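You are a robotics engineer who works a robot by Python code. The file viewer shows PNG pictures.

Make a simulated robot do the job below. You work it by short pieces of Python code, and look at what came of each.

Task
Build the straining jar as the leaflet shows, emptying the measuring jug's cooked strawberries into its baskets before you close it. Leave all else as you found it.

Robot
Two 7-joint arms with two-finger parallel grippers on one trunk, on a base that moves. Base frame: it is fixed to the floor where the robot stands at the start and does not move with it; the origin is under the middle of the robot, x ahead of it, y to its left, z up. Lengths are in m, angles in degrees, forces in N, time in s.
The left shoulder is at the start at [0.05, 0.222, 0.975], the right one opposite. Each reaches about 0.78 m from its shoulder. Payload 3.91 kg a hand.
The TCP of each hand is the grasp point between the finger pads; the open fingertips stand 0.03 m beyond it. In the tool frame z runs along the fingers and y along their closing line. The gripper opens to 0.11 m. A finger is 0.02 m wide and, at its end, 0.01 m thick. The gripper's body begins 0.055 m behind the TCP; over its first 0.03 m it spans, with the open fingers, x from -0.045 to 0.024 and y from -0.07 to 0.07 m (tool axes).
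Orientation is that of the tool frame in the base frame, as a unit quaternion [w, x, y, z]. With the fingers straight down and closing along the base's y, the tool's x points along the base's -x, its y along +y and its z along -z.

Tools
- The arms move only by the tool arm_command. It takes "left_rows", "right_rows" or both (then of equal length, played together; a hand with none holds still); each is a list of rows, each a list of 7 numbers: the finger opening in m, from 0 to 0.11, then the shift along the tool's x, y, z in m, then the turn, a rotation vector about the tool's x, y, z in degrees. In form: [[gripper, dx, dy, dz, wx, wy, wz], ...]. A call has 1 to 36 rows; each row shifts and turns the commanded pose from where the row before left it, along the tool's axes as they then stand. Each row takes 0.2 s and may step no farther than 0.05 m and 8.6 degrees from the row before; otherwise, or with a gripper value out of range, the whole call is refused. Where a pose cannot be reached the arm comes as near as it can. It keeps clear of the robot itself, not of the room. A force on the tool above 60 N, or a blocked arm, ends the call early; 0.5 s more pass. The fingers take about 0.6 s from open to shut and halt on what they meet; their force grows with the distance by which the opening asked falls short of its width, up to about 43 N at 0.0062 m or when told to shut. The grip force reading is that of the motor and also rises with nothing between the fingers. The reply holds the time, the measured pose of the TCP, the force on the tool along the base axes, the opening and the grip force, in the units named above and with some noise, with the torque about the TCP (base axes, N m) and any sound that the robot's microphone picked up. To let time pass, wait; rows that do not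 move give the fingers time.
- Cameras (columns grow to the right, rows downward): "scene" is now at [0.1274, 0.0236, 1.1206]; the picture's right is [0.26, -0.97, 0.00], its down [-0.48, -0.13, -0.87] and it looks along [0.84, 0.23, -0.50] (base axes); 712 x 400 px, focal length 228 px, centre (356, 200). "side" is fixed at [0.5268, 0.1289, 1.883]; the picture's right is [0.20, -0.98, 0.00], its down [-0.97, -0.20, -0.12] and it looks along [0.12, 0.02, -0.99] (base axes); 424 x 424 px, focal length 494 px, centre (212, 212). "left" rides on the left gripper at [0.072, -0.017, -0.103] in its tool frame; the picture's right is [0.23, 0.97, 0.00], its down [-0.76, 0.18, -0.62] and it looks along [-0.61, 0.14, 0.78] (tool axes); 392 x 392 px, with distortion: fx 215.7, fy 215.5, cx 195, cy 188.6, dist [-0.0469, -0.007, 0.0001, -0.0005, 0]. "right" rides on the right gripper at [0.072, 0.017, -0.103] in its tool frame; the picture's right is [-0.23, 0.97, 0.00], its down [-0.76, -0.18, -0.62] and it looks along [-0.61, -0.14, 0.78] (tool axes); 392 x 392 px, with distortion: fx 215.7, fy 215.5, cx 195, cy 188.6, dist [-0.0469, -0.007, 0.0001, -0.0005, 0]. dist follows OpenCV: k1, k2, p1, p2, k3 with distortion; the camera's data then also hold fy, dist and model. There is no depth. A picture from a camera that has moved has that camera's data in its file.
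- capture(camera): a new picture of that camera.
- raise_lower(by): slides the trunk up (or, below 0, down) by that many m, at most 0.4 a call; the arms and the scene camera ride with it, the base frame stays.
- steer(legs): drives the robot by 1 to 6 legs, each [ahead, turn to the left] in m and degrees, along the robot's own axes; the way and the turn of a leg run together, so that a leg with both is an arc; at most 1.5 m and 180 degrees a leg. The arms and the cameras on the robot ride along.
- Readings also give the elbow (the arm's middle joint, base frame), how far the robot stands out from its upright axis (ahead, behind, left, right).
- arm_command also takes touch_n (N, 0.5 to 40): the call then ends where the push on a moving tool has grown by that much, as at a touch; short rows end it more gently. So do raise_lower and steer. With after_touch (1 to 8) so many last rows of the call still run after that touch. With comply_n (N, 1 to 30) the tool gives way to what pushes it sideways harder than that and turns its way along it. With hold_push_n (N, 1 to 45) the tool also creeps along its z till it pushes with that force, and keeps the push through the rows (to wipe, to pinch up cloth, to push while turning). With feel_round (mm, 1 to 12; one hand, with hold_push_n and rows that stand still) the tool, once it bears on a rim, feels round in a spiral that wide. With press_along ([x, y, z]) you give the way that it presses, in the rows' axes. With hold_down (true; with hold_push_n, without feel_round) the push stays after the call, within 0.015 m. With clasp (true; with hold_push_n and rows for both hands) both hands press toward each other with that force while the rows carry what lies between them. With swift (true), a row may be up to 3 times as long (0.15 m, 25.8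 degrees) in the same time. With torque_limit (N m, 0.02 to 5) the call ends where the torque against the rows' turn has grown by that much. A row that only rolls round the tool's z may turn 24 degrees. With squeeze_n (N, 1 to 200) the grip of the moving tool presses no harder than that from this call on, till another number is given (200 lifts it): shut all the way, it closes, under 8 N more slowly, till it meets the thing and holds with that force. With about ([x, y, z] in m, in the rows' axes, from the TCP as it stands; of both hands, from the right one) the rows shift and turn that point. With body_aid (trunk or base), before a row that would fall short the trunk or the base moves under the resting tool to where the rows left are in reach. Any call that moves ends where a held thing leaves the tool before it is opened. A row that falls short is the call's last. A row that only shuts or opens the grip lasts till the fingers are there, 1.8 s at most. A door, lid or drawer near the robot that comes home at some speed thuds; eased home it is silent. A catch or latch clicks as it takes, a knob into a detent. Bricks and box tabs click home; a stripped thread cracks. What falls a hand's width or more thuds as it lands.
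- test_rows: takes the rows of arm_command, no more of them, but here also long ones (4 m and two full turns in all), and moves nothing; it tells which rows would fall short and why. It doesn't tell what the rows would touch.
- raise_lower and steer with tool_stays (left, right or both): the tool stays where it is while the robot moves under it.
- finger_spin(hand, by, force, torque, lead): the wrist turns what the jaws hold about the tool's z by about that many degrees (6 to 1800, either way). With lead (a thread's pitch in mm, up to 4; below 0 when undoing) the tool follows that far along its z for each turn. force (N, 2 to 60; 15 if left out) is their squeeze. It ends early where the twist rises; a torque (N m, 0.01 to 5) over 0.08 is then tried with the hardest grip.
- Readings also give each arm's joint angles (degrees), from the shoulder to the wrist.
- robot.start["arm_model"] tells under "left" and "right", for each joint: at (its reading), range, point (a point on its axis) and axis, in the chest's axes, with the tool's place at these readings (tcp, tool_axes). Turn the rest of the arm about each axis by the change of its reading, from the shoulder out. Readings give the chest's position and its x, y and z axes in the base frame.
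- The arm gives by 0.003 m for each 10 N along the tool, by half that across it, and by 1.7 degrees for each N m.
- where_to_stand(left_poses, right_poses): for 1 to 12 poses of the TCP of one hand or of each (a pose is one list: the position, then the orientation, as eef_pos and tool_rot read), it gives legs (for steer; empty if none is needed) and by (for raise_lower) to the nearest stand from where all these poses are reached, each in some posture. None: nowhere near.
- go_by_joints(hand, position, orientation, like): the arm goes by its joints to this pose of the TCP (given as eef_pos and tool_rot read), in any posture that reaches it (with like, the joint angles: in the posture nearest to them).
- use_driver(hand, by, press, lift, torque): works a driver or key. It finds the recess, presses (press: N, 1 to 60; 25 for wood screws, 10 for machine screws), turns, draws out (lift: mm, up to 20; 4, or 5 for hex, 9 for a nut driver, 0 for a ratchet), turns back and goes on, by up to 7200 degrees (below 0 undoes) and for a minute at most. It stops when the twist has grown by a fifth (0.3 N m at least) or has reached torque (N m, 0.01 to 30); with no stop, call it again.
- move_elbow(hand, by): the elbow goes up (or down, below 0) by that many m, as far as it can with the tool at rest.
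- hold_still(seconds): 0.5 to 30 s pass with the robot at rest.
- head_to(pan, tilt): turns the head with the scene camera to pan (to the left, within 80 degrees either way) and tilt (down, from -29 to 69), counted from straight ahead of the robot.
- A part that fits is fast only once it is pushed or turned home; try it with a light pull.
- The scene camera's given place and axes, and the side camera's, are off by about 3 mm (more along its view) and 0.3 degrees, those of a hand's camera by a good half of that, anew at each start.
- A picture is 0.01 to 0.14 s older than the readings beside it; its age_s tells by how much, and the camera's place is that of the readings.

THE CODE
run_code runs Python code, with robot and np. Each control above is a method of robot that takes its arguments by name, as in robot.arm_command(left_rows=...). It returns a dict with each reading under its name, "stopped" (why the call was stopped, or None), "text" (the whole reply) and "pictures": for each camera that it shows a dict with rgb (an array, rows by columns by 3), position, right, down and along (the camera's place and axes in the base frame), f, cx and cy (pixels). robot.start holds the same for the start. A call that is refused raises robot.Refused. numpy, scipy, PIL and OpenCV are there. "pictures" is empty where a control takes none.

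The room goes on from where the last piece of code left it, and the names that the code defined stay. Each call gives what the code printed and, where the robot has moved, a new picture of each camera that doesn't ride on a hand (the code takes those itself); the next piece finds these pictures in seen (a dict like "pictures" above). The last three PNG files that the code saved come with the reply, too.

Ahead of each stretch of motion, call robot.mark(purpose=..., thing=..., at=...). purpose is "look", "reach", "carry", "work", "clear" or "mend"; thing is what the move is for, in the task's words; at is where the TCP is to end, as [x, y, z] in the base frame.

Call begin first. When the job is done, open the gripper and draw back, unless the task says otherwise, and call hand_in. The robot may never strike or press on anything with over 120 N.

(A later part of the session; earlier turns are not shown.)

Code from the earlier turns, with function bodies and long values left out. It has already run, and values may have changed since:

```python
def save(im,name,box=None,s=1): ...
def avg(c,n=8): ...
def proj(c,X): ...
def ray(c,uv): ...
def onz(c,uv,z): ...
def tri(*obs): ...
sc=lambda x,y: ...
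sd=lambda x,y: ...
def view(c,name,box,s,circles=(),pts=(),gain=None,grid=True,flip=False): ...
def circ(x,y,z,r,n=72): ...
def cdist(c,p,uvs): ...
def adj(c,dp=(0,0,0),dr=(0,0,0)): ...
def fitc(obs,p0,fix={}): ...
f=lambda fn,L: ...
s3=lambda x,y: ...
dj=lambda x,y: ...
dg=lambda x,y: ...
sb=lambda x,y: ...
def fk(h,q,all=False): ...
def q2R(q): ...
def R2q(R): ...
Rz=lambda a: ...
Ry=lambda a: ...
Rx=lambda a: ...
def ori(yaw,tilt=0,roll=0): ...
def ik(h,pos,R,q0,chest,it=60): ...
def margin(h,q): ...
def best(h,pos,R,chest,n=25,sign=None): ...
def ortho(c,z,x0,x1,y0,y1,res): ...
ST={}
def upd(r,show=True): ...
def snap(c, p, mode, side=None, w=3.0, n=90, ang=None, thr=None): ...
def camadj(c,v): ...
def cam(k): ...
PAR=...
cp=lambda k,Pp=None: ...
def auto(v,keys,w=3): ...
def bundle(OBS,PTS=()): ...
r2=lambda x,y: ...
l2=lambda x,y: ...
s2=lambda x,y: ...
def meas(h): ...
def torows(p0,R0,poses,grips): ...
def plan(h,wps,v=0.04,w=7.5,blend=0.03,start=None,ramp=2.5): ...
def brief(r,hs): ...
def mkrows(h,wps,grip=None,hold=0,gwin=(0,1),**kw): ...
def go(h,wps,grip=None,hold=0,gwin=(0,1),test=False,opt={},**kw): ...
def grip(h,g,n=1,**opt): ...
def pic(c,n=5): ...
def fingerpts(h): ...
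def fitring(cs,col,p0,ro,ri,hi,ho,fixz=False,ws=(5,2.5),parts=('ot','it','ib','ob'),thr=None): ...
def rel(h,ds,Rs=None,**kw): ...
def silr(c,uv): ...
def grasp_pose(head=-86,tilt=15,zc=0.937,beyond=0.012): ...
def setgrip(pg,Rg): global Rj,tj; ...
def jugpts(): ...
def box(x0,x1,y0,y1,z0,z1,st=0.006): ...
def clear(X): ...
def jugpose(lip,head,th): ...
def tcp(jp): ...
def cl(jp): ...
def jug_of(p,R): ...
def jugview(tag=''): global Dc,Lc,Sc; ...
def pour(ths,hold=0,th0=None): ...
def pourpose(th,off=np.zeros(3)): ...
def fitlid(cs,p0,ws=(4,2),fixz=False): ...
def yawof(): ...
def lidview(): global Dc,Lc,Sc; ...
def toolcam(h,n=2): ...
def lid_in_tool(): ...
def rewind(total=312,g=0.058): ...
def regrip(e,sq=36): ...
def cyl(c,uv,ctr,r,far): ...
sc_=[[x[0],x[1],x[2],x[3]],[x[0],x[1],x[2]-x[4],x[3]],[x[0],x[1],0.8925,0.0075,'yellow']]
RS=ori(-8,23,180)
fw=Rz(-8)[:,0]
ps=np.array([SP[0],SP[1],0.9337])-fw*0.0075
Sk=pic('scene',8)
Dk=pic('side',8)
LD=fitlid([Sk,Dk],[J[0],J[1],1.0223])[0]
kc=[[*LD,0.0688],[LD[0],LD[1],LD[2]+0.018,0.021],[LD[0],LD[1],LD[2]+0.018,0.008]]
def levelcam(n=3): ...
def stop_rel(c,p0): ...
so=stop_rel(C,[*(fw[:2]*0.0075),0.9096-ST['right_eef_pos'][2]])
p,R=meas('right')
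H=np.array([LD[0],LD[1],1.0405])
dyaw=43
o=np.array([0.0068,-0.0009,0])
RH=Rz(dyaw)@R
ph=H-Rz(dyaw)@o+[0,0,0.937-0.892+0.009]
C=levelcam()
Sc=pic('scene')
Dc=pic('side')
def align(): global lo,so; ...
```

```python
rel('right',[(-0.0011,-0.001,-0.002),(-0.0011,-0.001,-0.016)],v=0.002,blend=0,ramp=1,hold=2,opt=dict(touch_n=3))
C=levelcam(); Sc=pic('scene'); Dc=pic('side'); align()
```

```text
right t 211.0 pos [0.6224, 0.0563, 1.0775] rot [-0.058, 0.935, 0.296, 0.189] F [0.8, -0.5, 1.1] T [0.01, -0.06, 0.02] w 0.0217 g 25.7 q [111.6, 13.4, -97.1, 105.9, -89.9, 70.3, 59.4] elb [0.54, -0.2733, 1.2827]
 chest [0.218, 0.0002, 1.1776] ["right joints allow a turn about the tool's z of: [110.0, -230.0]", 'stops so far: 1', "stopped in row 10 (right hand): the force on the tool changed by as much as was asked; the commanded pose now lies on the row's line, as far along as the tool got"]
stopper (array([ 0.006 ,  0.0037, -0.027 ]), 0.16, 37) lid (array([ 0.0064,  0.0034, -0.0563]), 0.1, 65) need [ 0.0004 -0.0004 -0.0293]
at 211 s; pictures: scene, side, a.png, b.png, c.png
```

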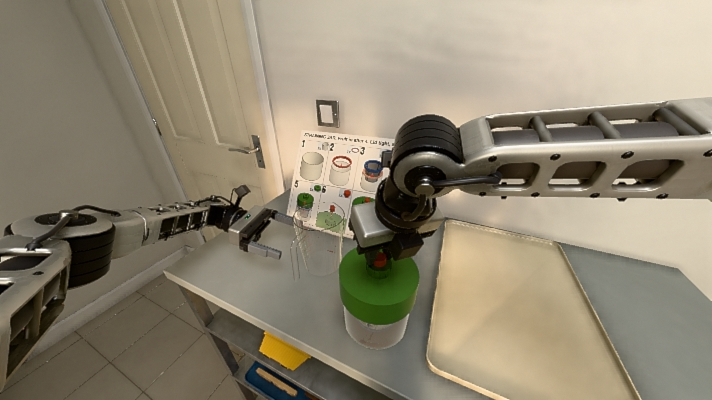

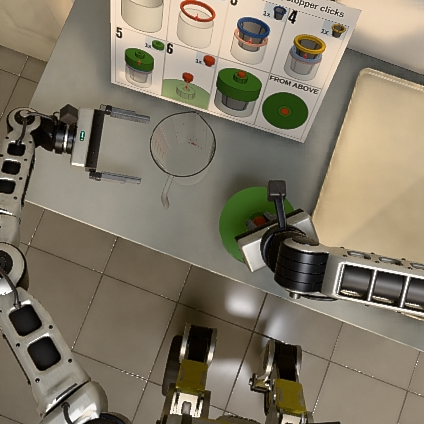

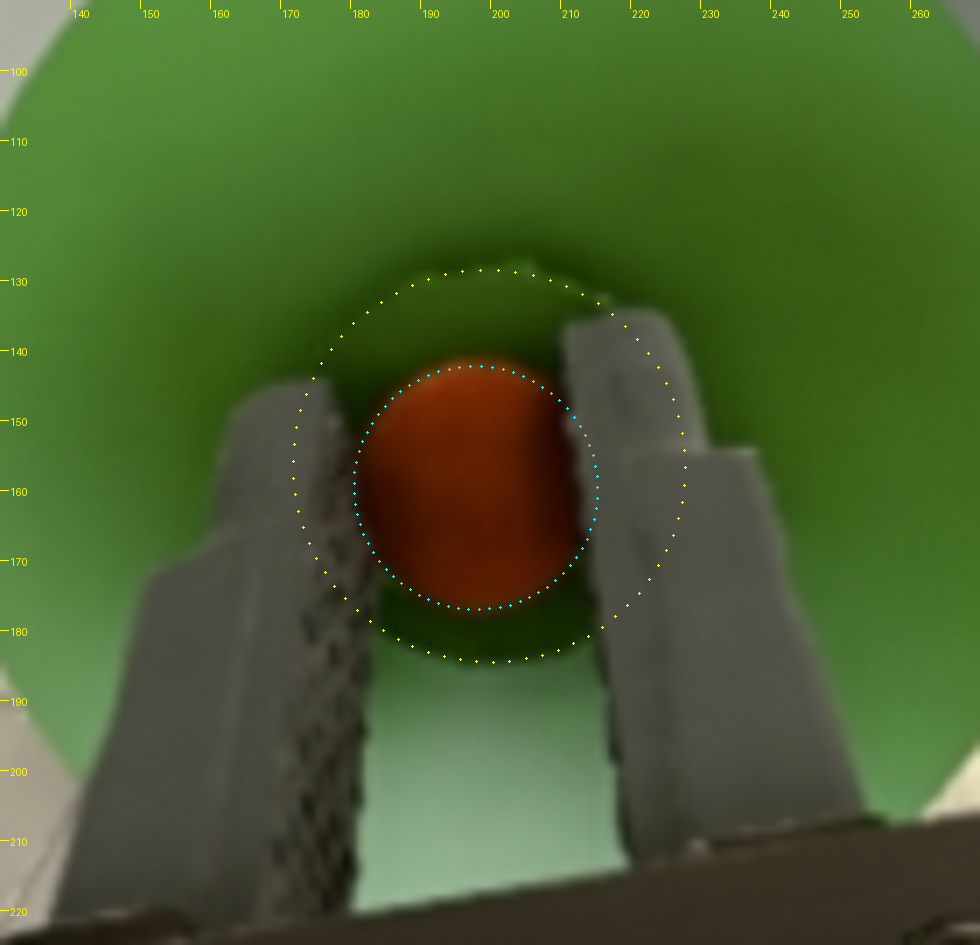

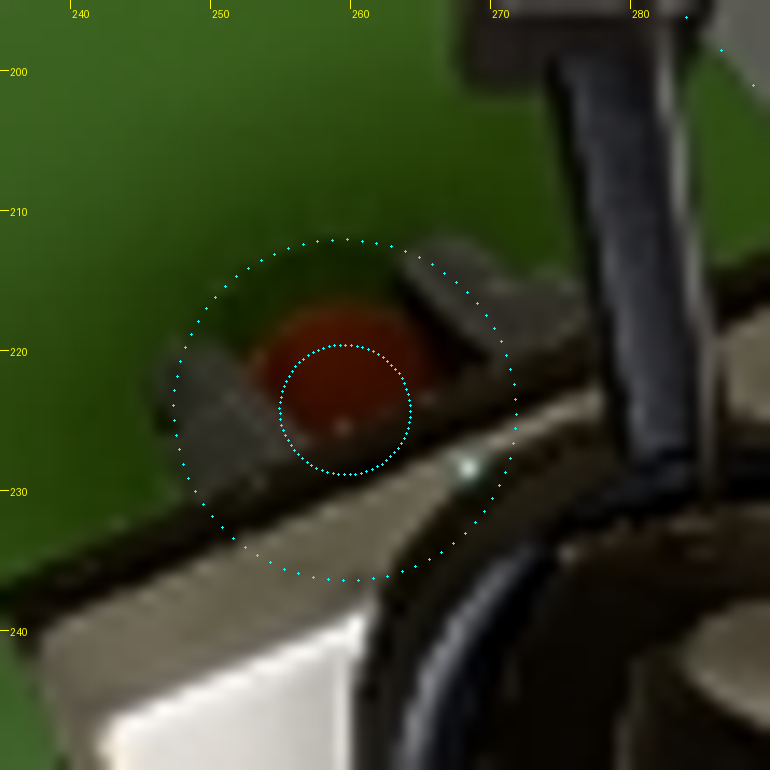

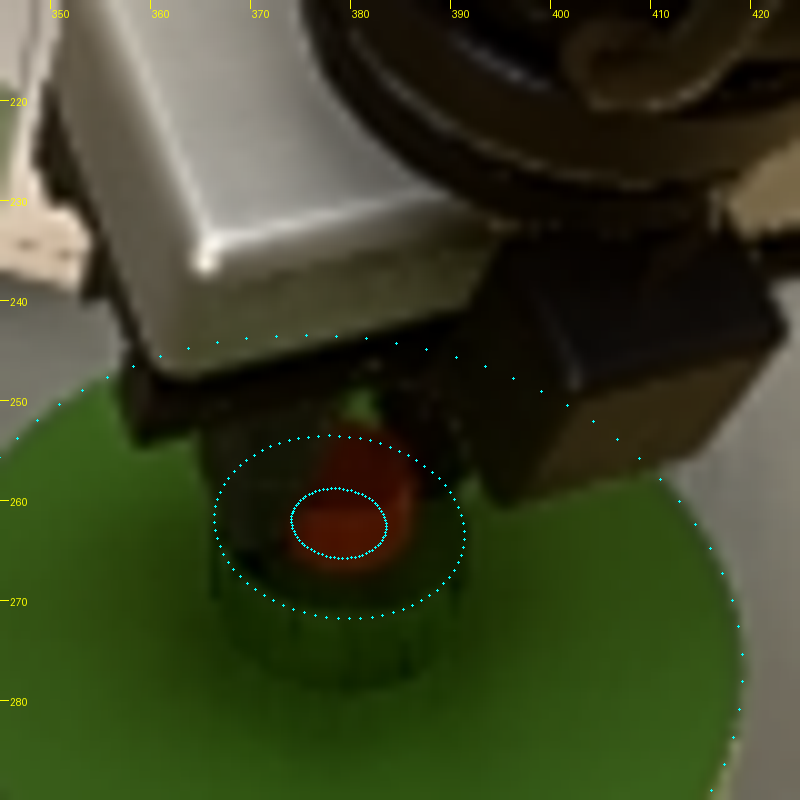

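```python
robot.mark(purpose='work',thing='red stopper, pressed till it clicks',at=[0.6224,0.0563,1.076])
rel('right',[(0.0002,-0.0002,-0.009)],v=0.0012,blend=0,ramp=1,hold=2,opt=dict(touch_n=22))
C=levelcam(); Sc=pic('scene'); Dc=pic('side'); align()
```

```text
right t 213.2 pos [0.6218, 0.0555, 1.0773] rot [-0.06, 0.934, 0.295, 0.194] F [0.0, -1.6, 13.6] T [-0.03, -0.06, 0.01] w 0.0217 g 25.4 q [111.4, 13.7, -97.3, 106.3, -90.7, 69.9, 59.9] elb [0.5449, -0.2739, 1.2823]
 chest [0.2173, 0.0, 1.1775] ['left_mean force: [0.07, 0.02, 0.04]', 'right_mean force: [-0.25, -1.67, 13.22]', "right joints allow a turn about the tool's z of: [110.0, -230.0]", 'heard: snap', 'stops so far: 1']
stopper (array([ 0.0063,  0.004 , -0.027 ]), 0.09, 39) lid (array([ 0.0064,  0.0042, -0.055 ]), 0.1, 66) need [ 0.0002  0.0002 -0.028 ]
at 213 s; pictures: scene, side, a.png, b.png, c.png
```

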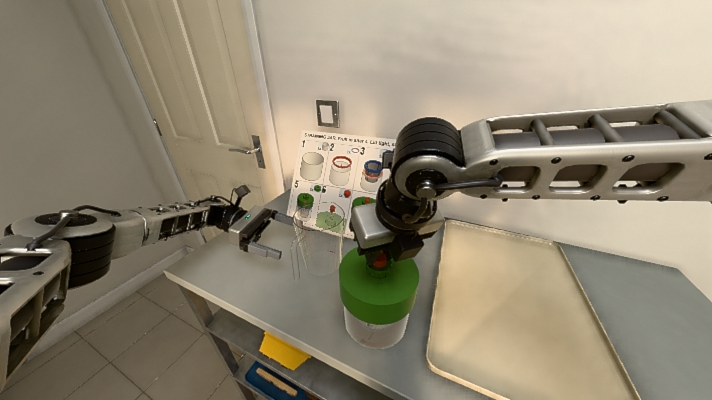

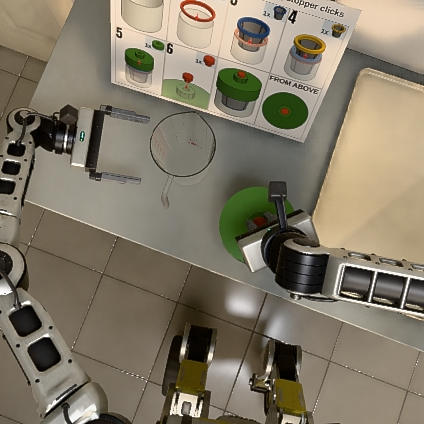

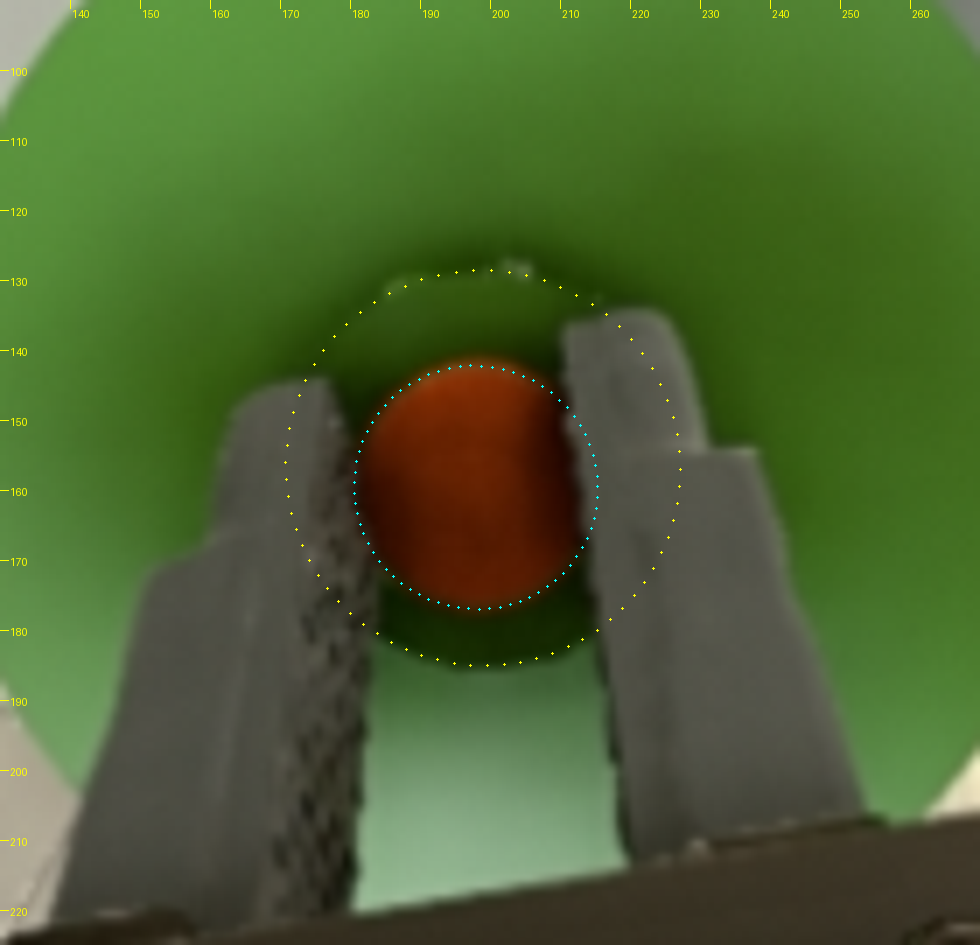

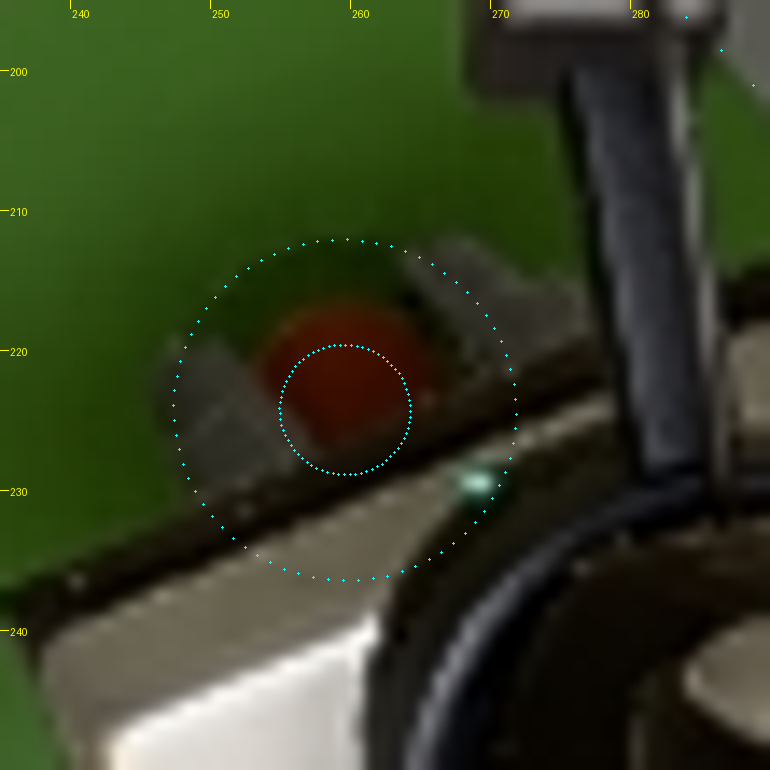

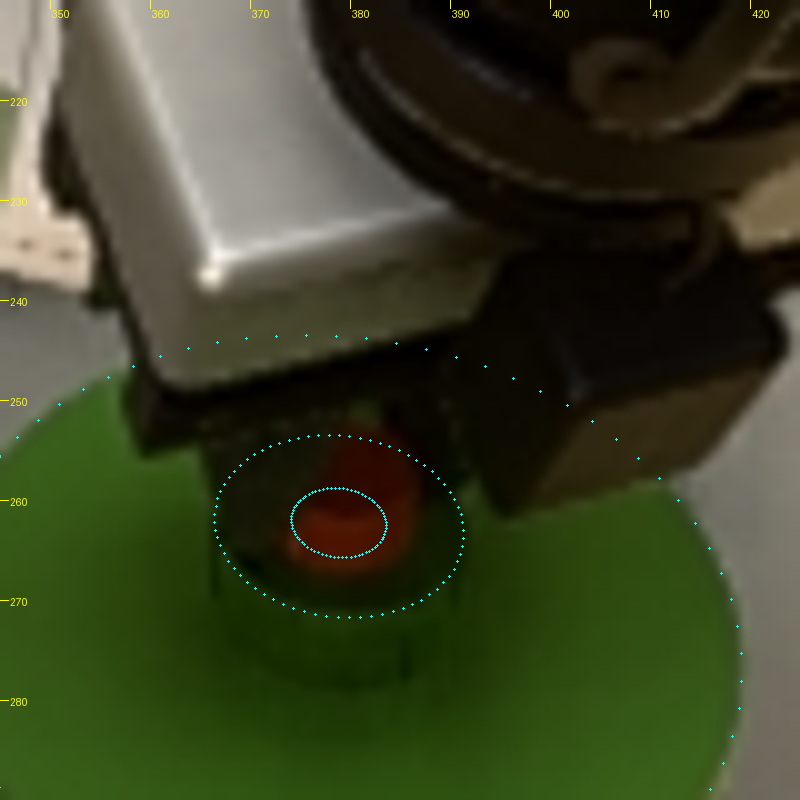

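```python
rel('right',[(0,0,0.0096)],v=0.003,blend=0,ramp=1.5,hold=3)
C=levelcam(); Sc=pic('scene',2); Dc=pic('side',2); align()
```

```text
right t 214.8 pos [0.6218, 0.0557, 1.0774] rot [-0.058, 0.935, 0.295, 0.189] F [2.9, 0.5, -1.6] T [-0.01, -0.07, -0.03] w 0.0217 g 25.6 q [111.5, 13.4, -97.1, 106.0, -90.2, 70.4, 59.7] elb [0.5421, -0.2722, 1.2823]
 chest [0.2182, 0.0009, 1.1775] ['left_mean force: [0.0, 0.19, -0.24]', 'right_mean force: [2.38, -0.62, -1.49]', "right joints allow a turn about the tool's z of: [110.0, -230.0]", 'stops so far: 1']
stopper (array([ 0.006 ,  0.0038, -0.027 ]), 0.19, 37) lid (array([ 0.006 ,  0.0039, -0.055 ]), 0.1, 66) need [ 0.      0.0002 -0.028 ]
at 215 s; pictures: scene, side, a.png, b.png, c.png
```

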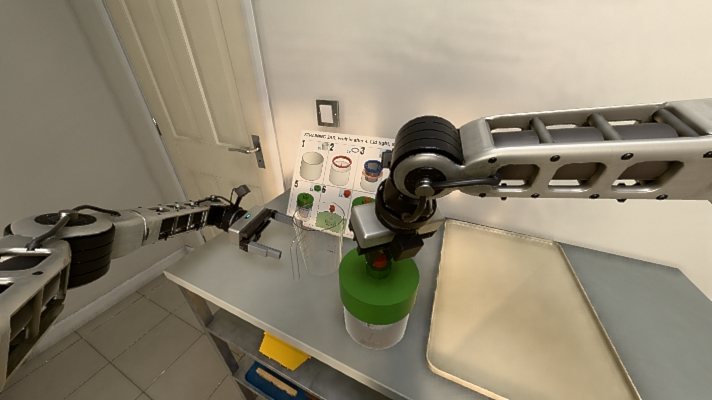

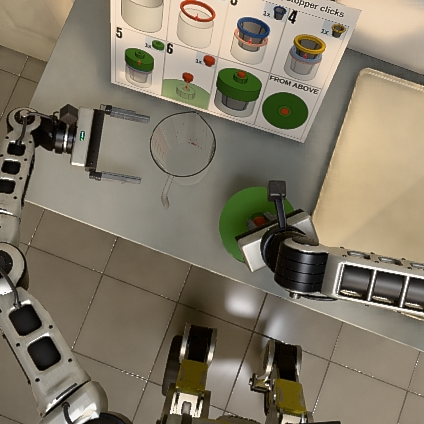

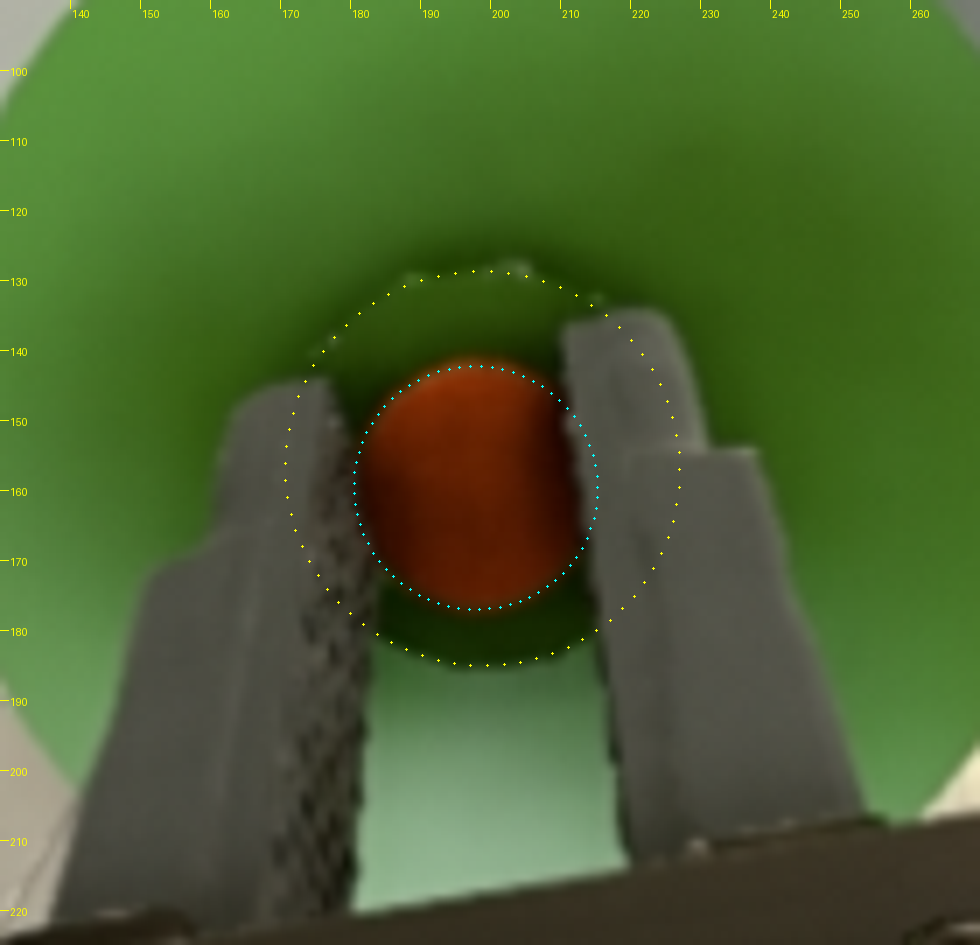

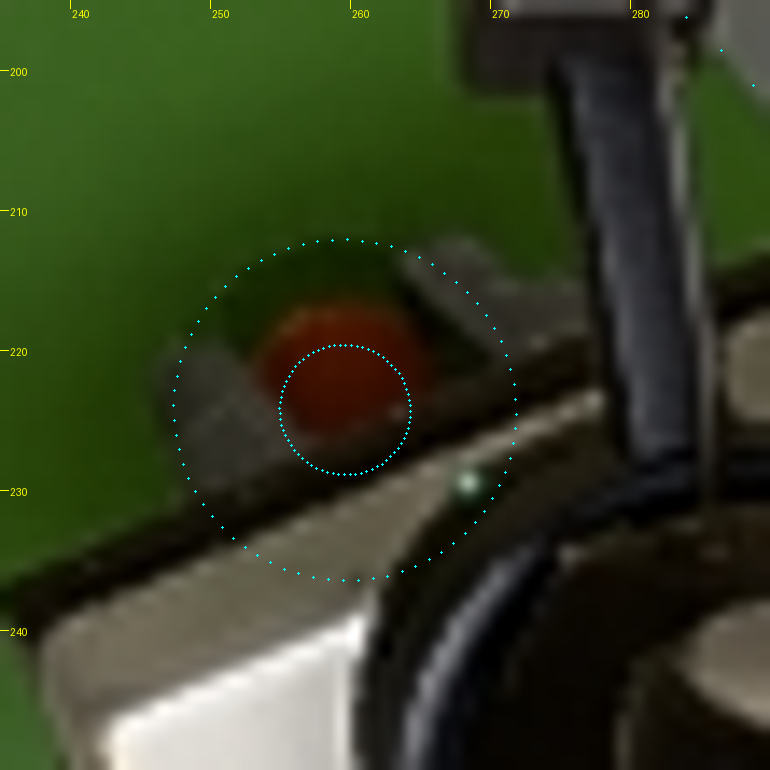

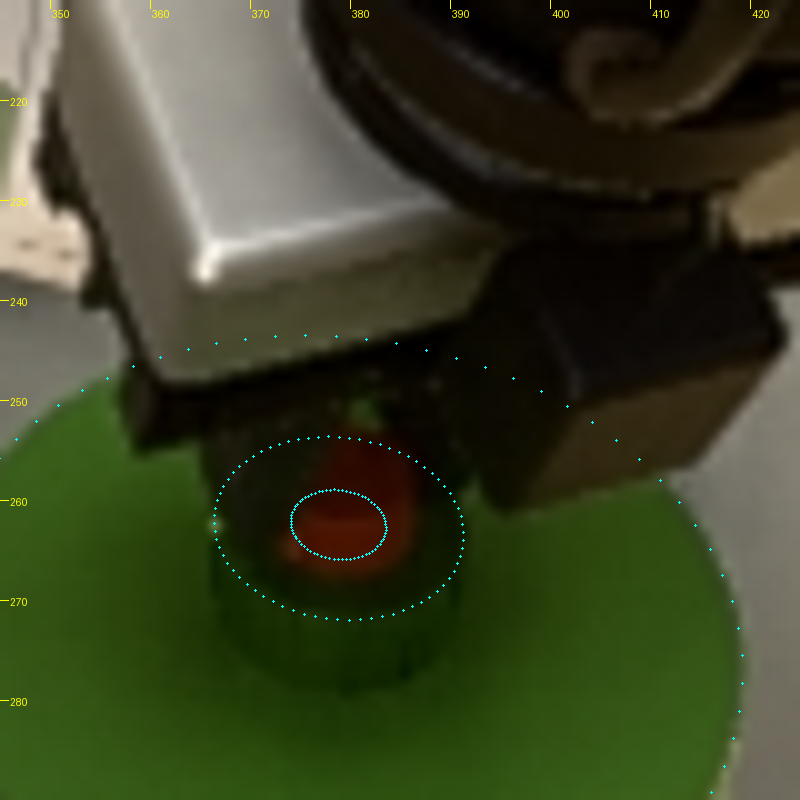

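```python
robot.mark(purpose='clear',thing='finished straining jar',at=[0.62,-0.12,1.19])
grip('right',0.05)
p,R=meas('right'); pL,RLf=meas('left')
rr,_=mkrows('right',[(p+[0,0,0.05],R),([0.62,-0.12,1.19],R)],grip=0.09,gwin=(0.3,0.9),v=0.033,blend=0.025)
lr,_=mkrows('left',[([0.70,0.385,1.07],RLf)],v=0.02)
n=max(len(rr),len(lr)); rr+=[[0.09,0,0,0,0,0,0]]*(n-len(rr)); lr+=[[0.11,0,0,0,0,0,0]]*(n-len(lr))
r=upd(robot.arm_command(left_rows=lr,right_rows=rr),False); brief(r,['left','right'])
Sf=pic('scene',8);Df=pic('side',8);Lf=pic('left');Rf=pic('right')
ld=fitlid([Sf,Df,Lf],LD); print('lid',ld)
print('stopper',fitring([Sf,Df,Lf],'red',[LD[0],LD[1],1.0505],0.012,0.005,0.01,0.01,parts=('ot','ob'),ws=(3,2)))
u=snap(Df,cp('gt'),('dark',0),w=3,ang=[(40,300)],thr=15); print('jug',fitc([(Df,u)],cp('gt'),{2:PAR['gzt']}))
view(Sf,'a.png',(275,120,450,360),4.5,grid=False); view(Lf,'b.png',(0,0,392,260),3.4,grid=False); view(Rf,'c.png',(0,0,392,260),3.4,grid=False)
```

```text
right t 215.5 pos [0.6224, 0.0553, 1.0785] rot [-0.057, 0.935, 0.294, 0.19] F [-0.3, 0.0, 0.3] T [0.0, -0.01, -0.01] w 0.0496 g 0.0 q [111.6, 13.4, -97.0, 106.0, -90.0, 70.5, 59.7] elb [0.5421, -0.2722, 1.2823]
 chest [0.2179, 0.001, 1.1776] ['left_mean force: [-0.04, 0.04, 0.03]', 'right_mean force: [0.68, -0.16, -0.39]', "right joints allow a turn about the tool's z of: [110.0, -230.0]", 'stops so far: 1']
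left t 217.8 pos [0.6992, 0.3843, 1.0691] rot [0.417, 0.582, -0.536, 0.448] F [-0.5, 0.5, -0.1] T [0.01, 0.02, 0.01] w 0.11 g 0.1 q [88.6, 63.9, -102.5, 50.6, -7.8, 96.3, -102.8] elb [0.4161, 0.4812, 1.1697]
right t 217.8 pos [0.622, -0.1195, 1.1899] rot [-0.061, 0.934, 0.295, 0.19] F [-0.5, 0.0, 0.0] T [-0.03, 0.03, 0.03] w 0.0895 g 0.1 q [119.8, 46.0, -86.6, 114.1, -74.0, 84.8, 36.4] elb [0.4611, -0.4201, 1.2882]
 chest [0.2179, 0.0009, 1.1777] ["left joints allow a turn about the tool's z of: [70.0, -280.0]", "right joints allow a turn about the tool's z of: [140.0, -210.0]", 'stops so far: 1']
lid (array([0.6272, 0.0605, 1.0247]), 0.31, 224)
stopper (array([0.6269, 0.06  , 1.0541]), 0.28, 239)
jug (array([0.7401, 0.2186, 1.0364, 0.057 ]), np.float64(0.11939726196677197))
at 218 s; pictures: scene, side, a.png, b.png, c.png
```

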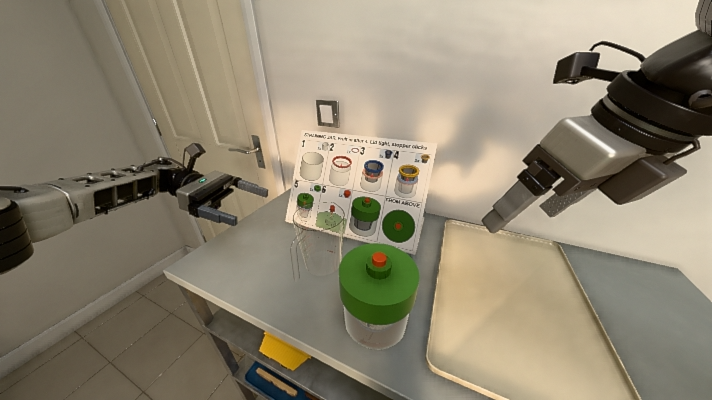

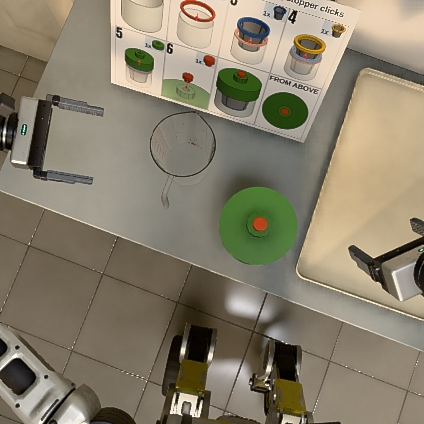

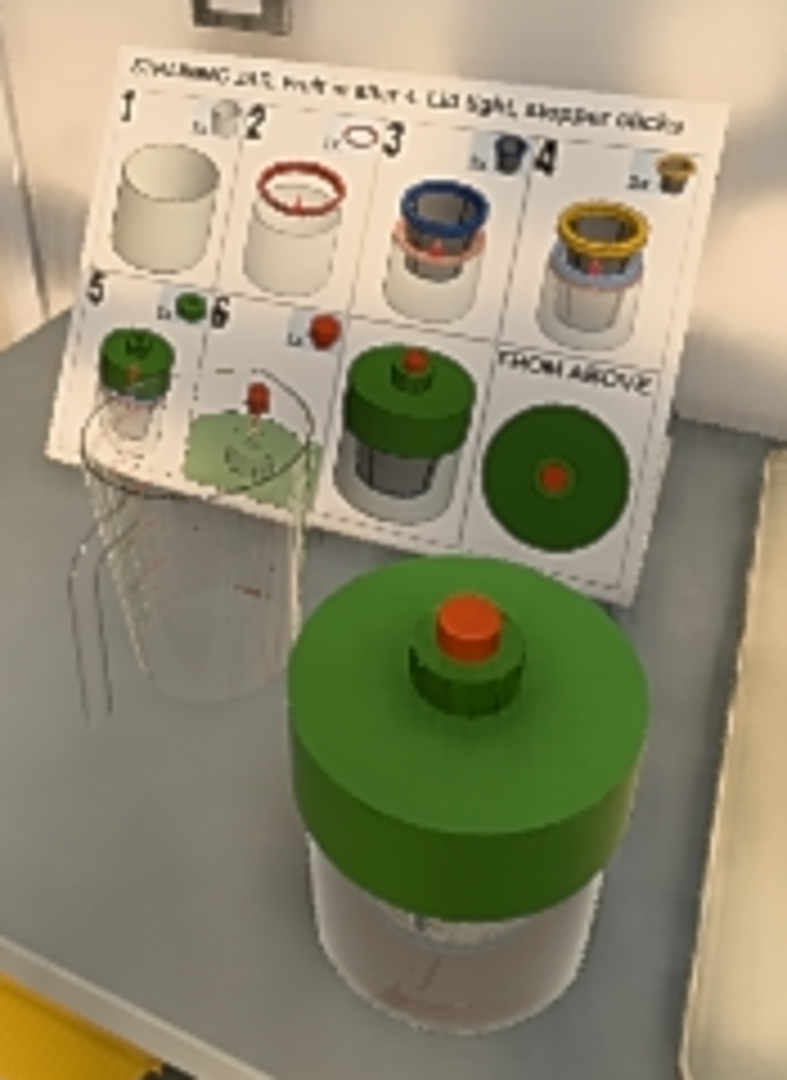

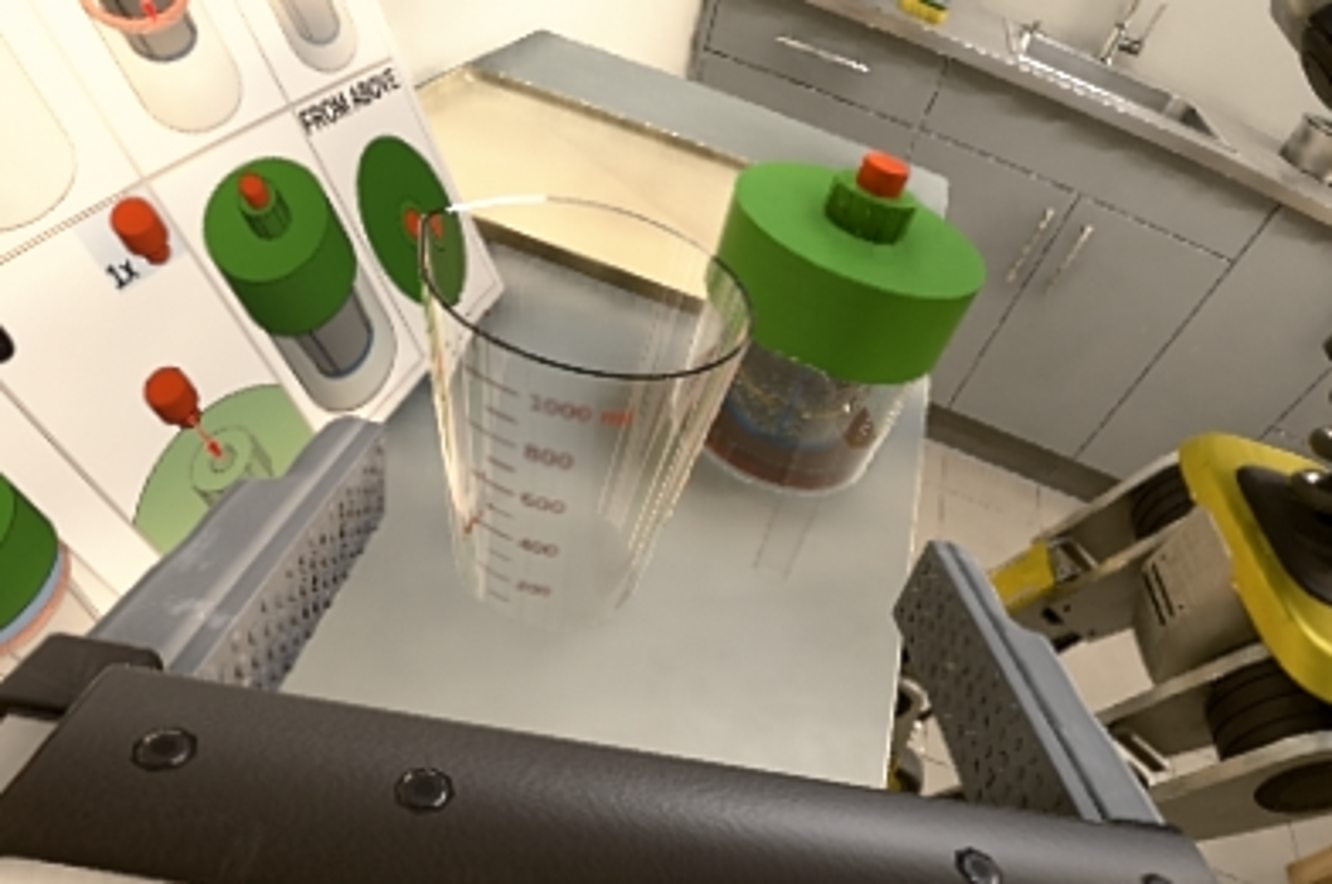

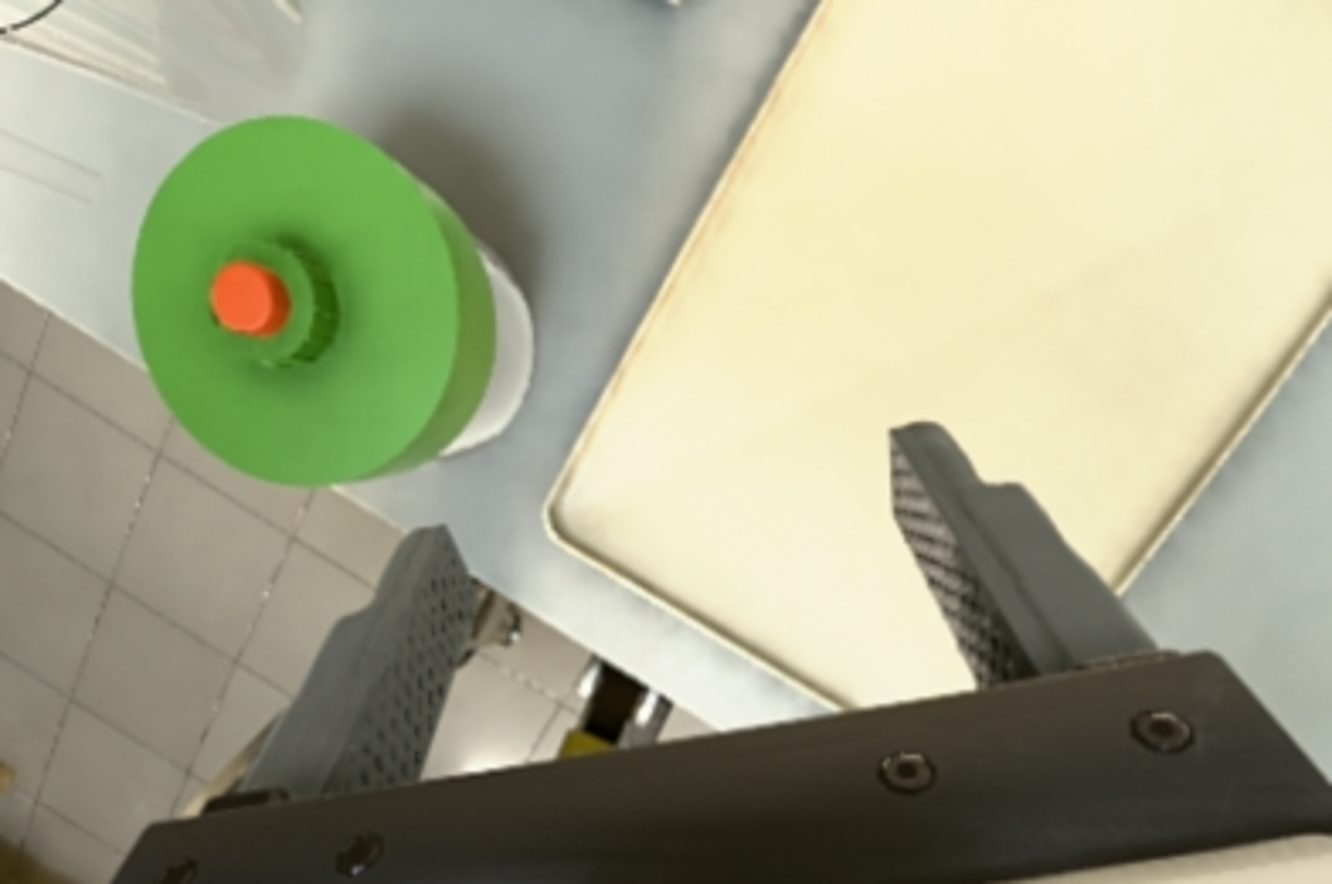

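```python
print('now',fitlid([Sf,Df],LD),'after tightening',fitlid([Sk,Dk],LD))
print('stopper',fitring([Sf,Df],'red',[LD[0],LD[1],1.0505],0.012,0.005,0.01,0.01,parts=('ot','ob'),ws=(3,2)))
```

```text
now (array([0.6282, 0.0604, 1.0228]), 0.1, 147) after tightening (array([0.6282, 0.0603, 1.0226]), 0.1, 147)
stopper (array([0.6279, 0.0601, 1.0524]), 0.19, 151)
at 218 s; pictures: none, as the robot has not moved
```

Request:
hand_in()

```text
Handed in.
```

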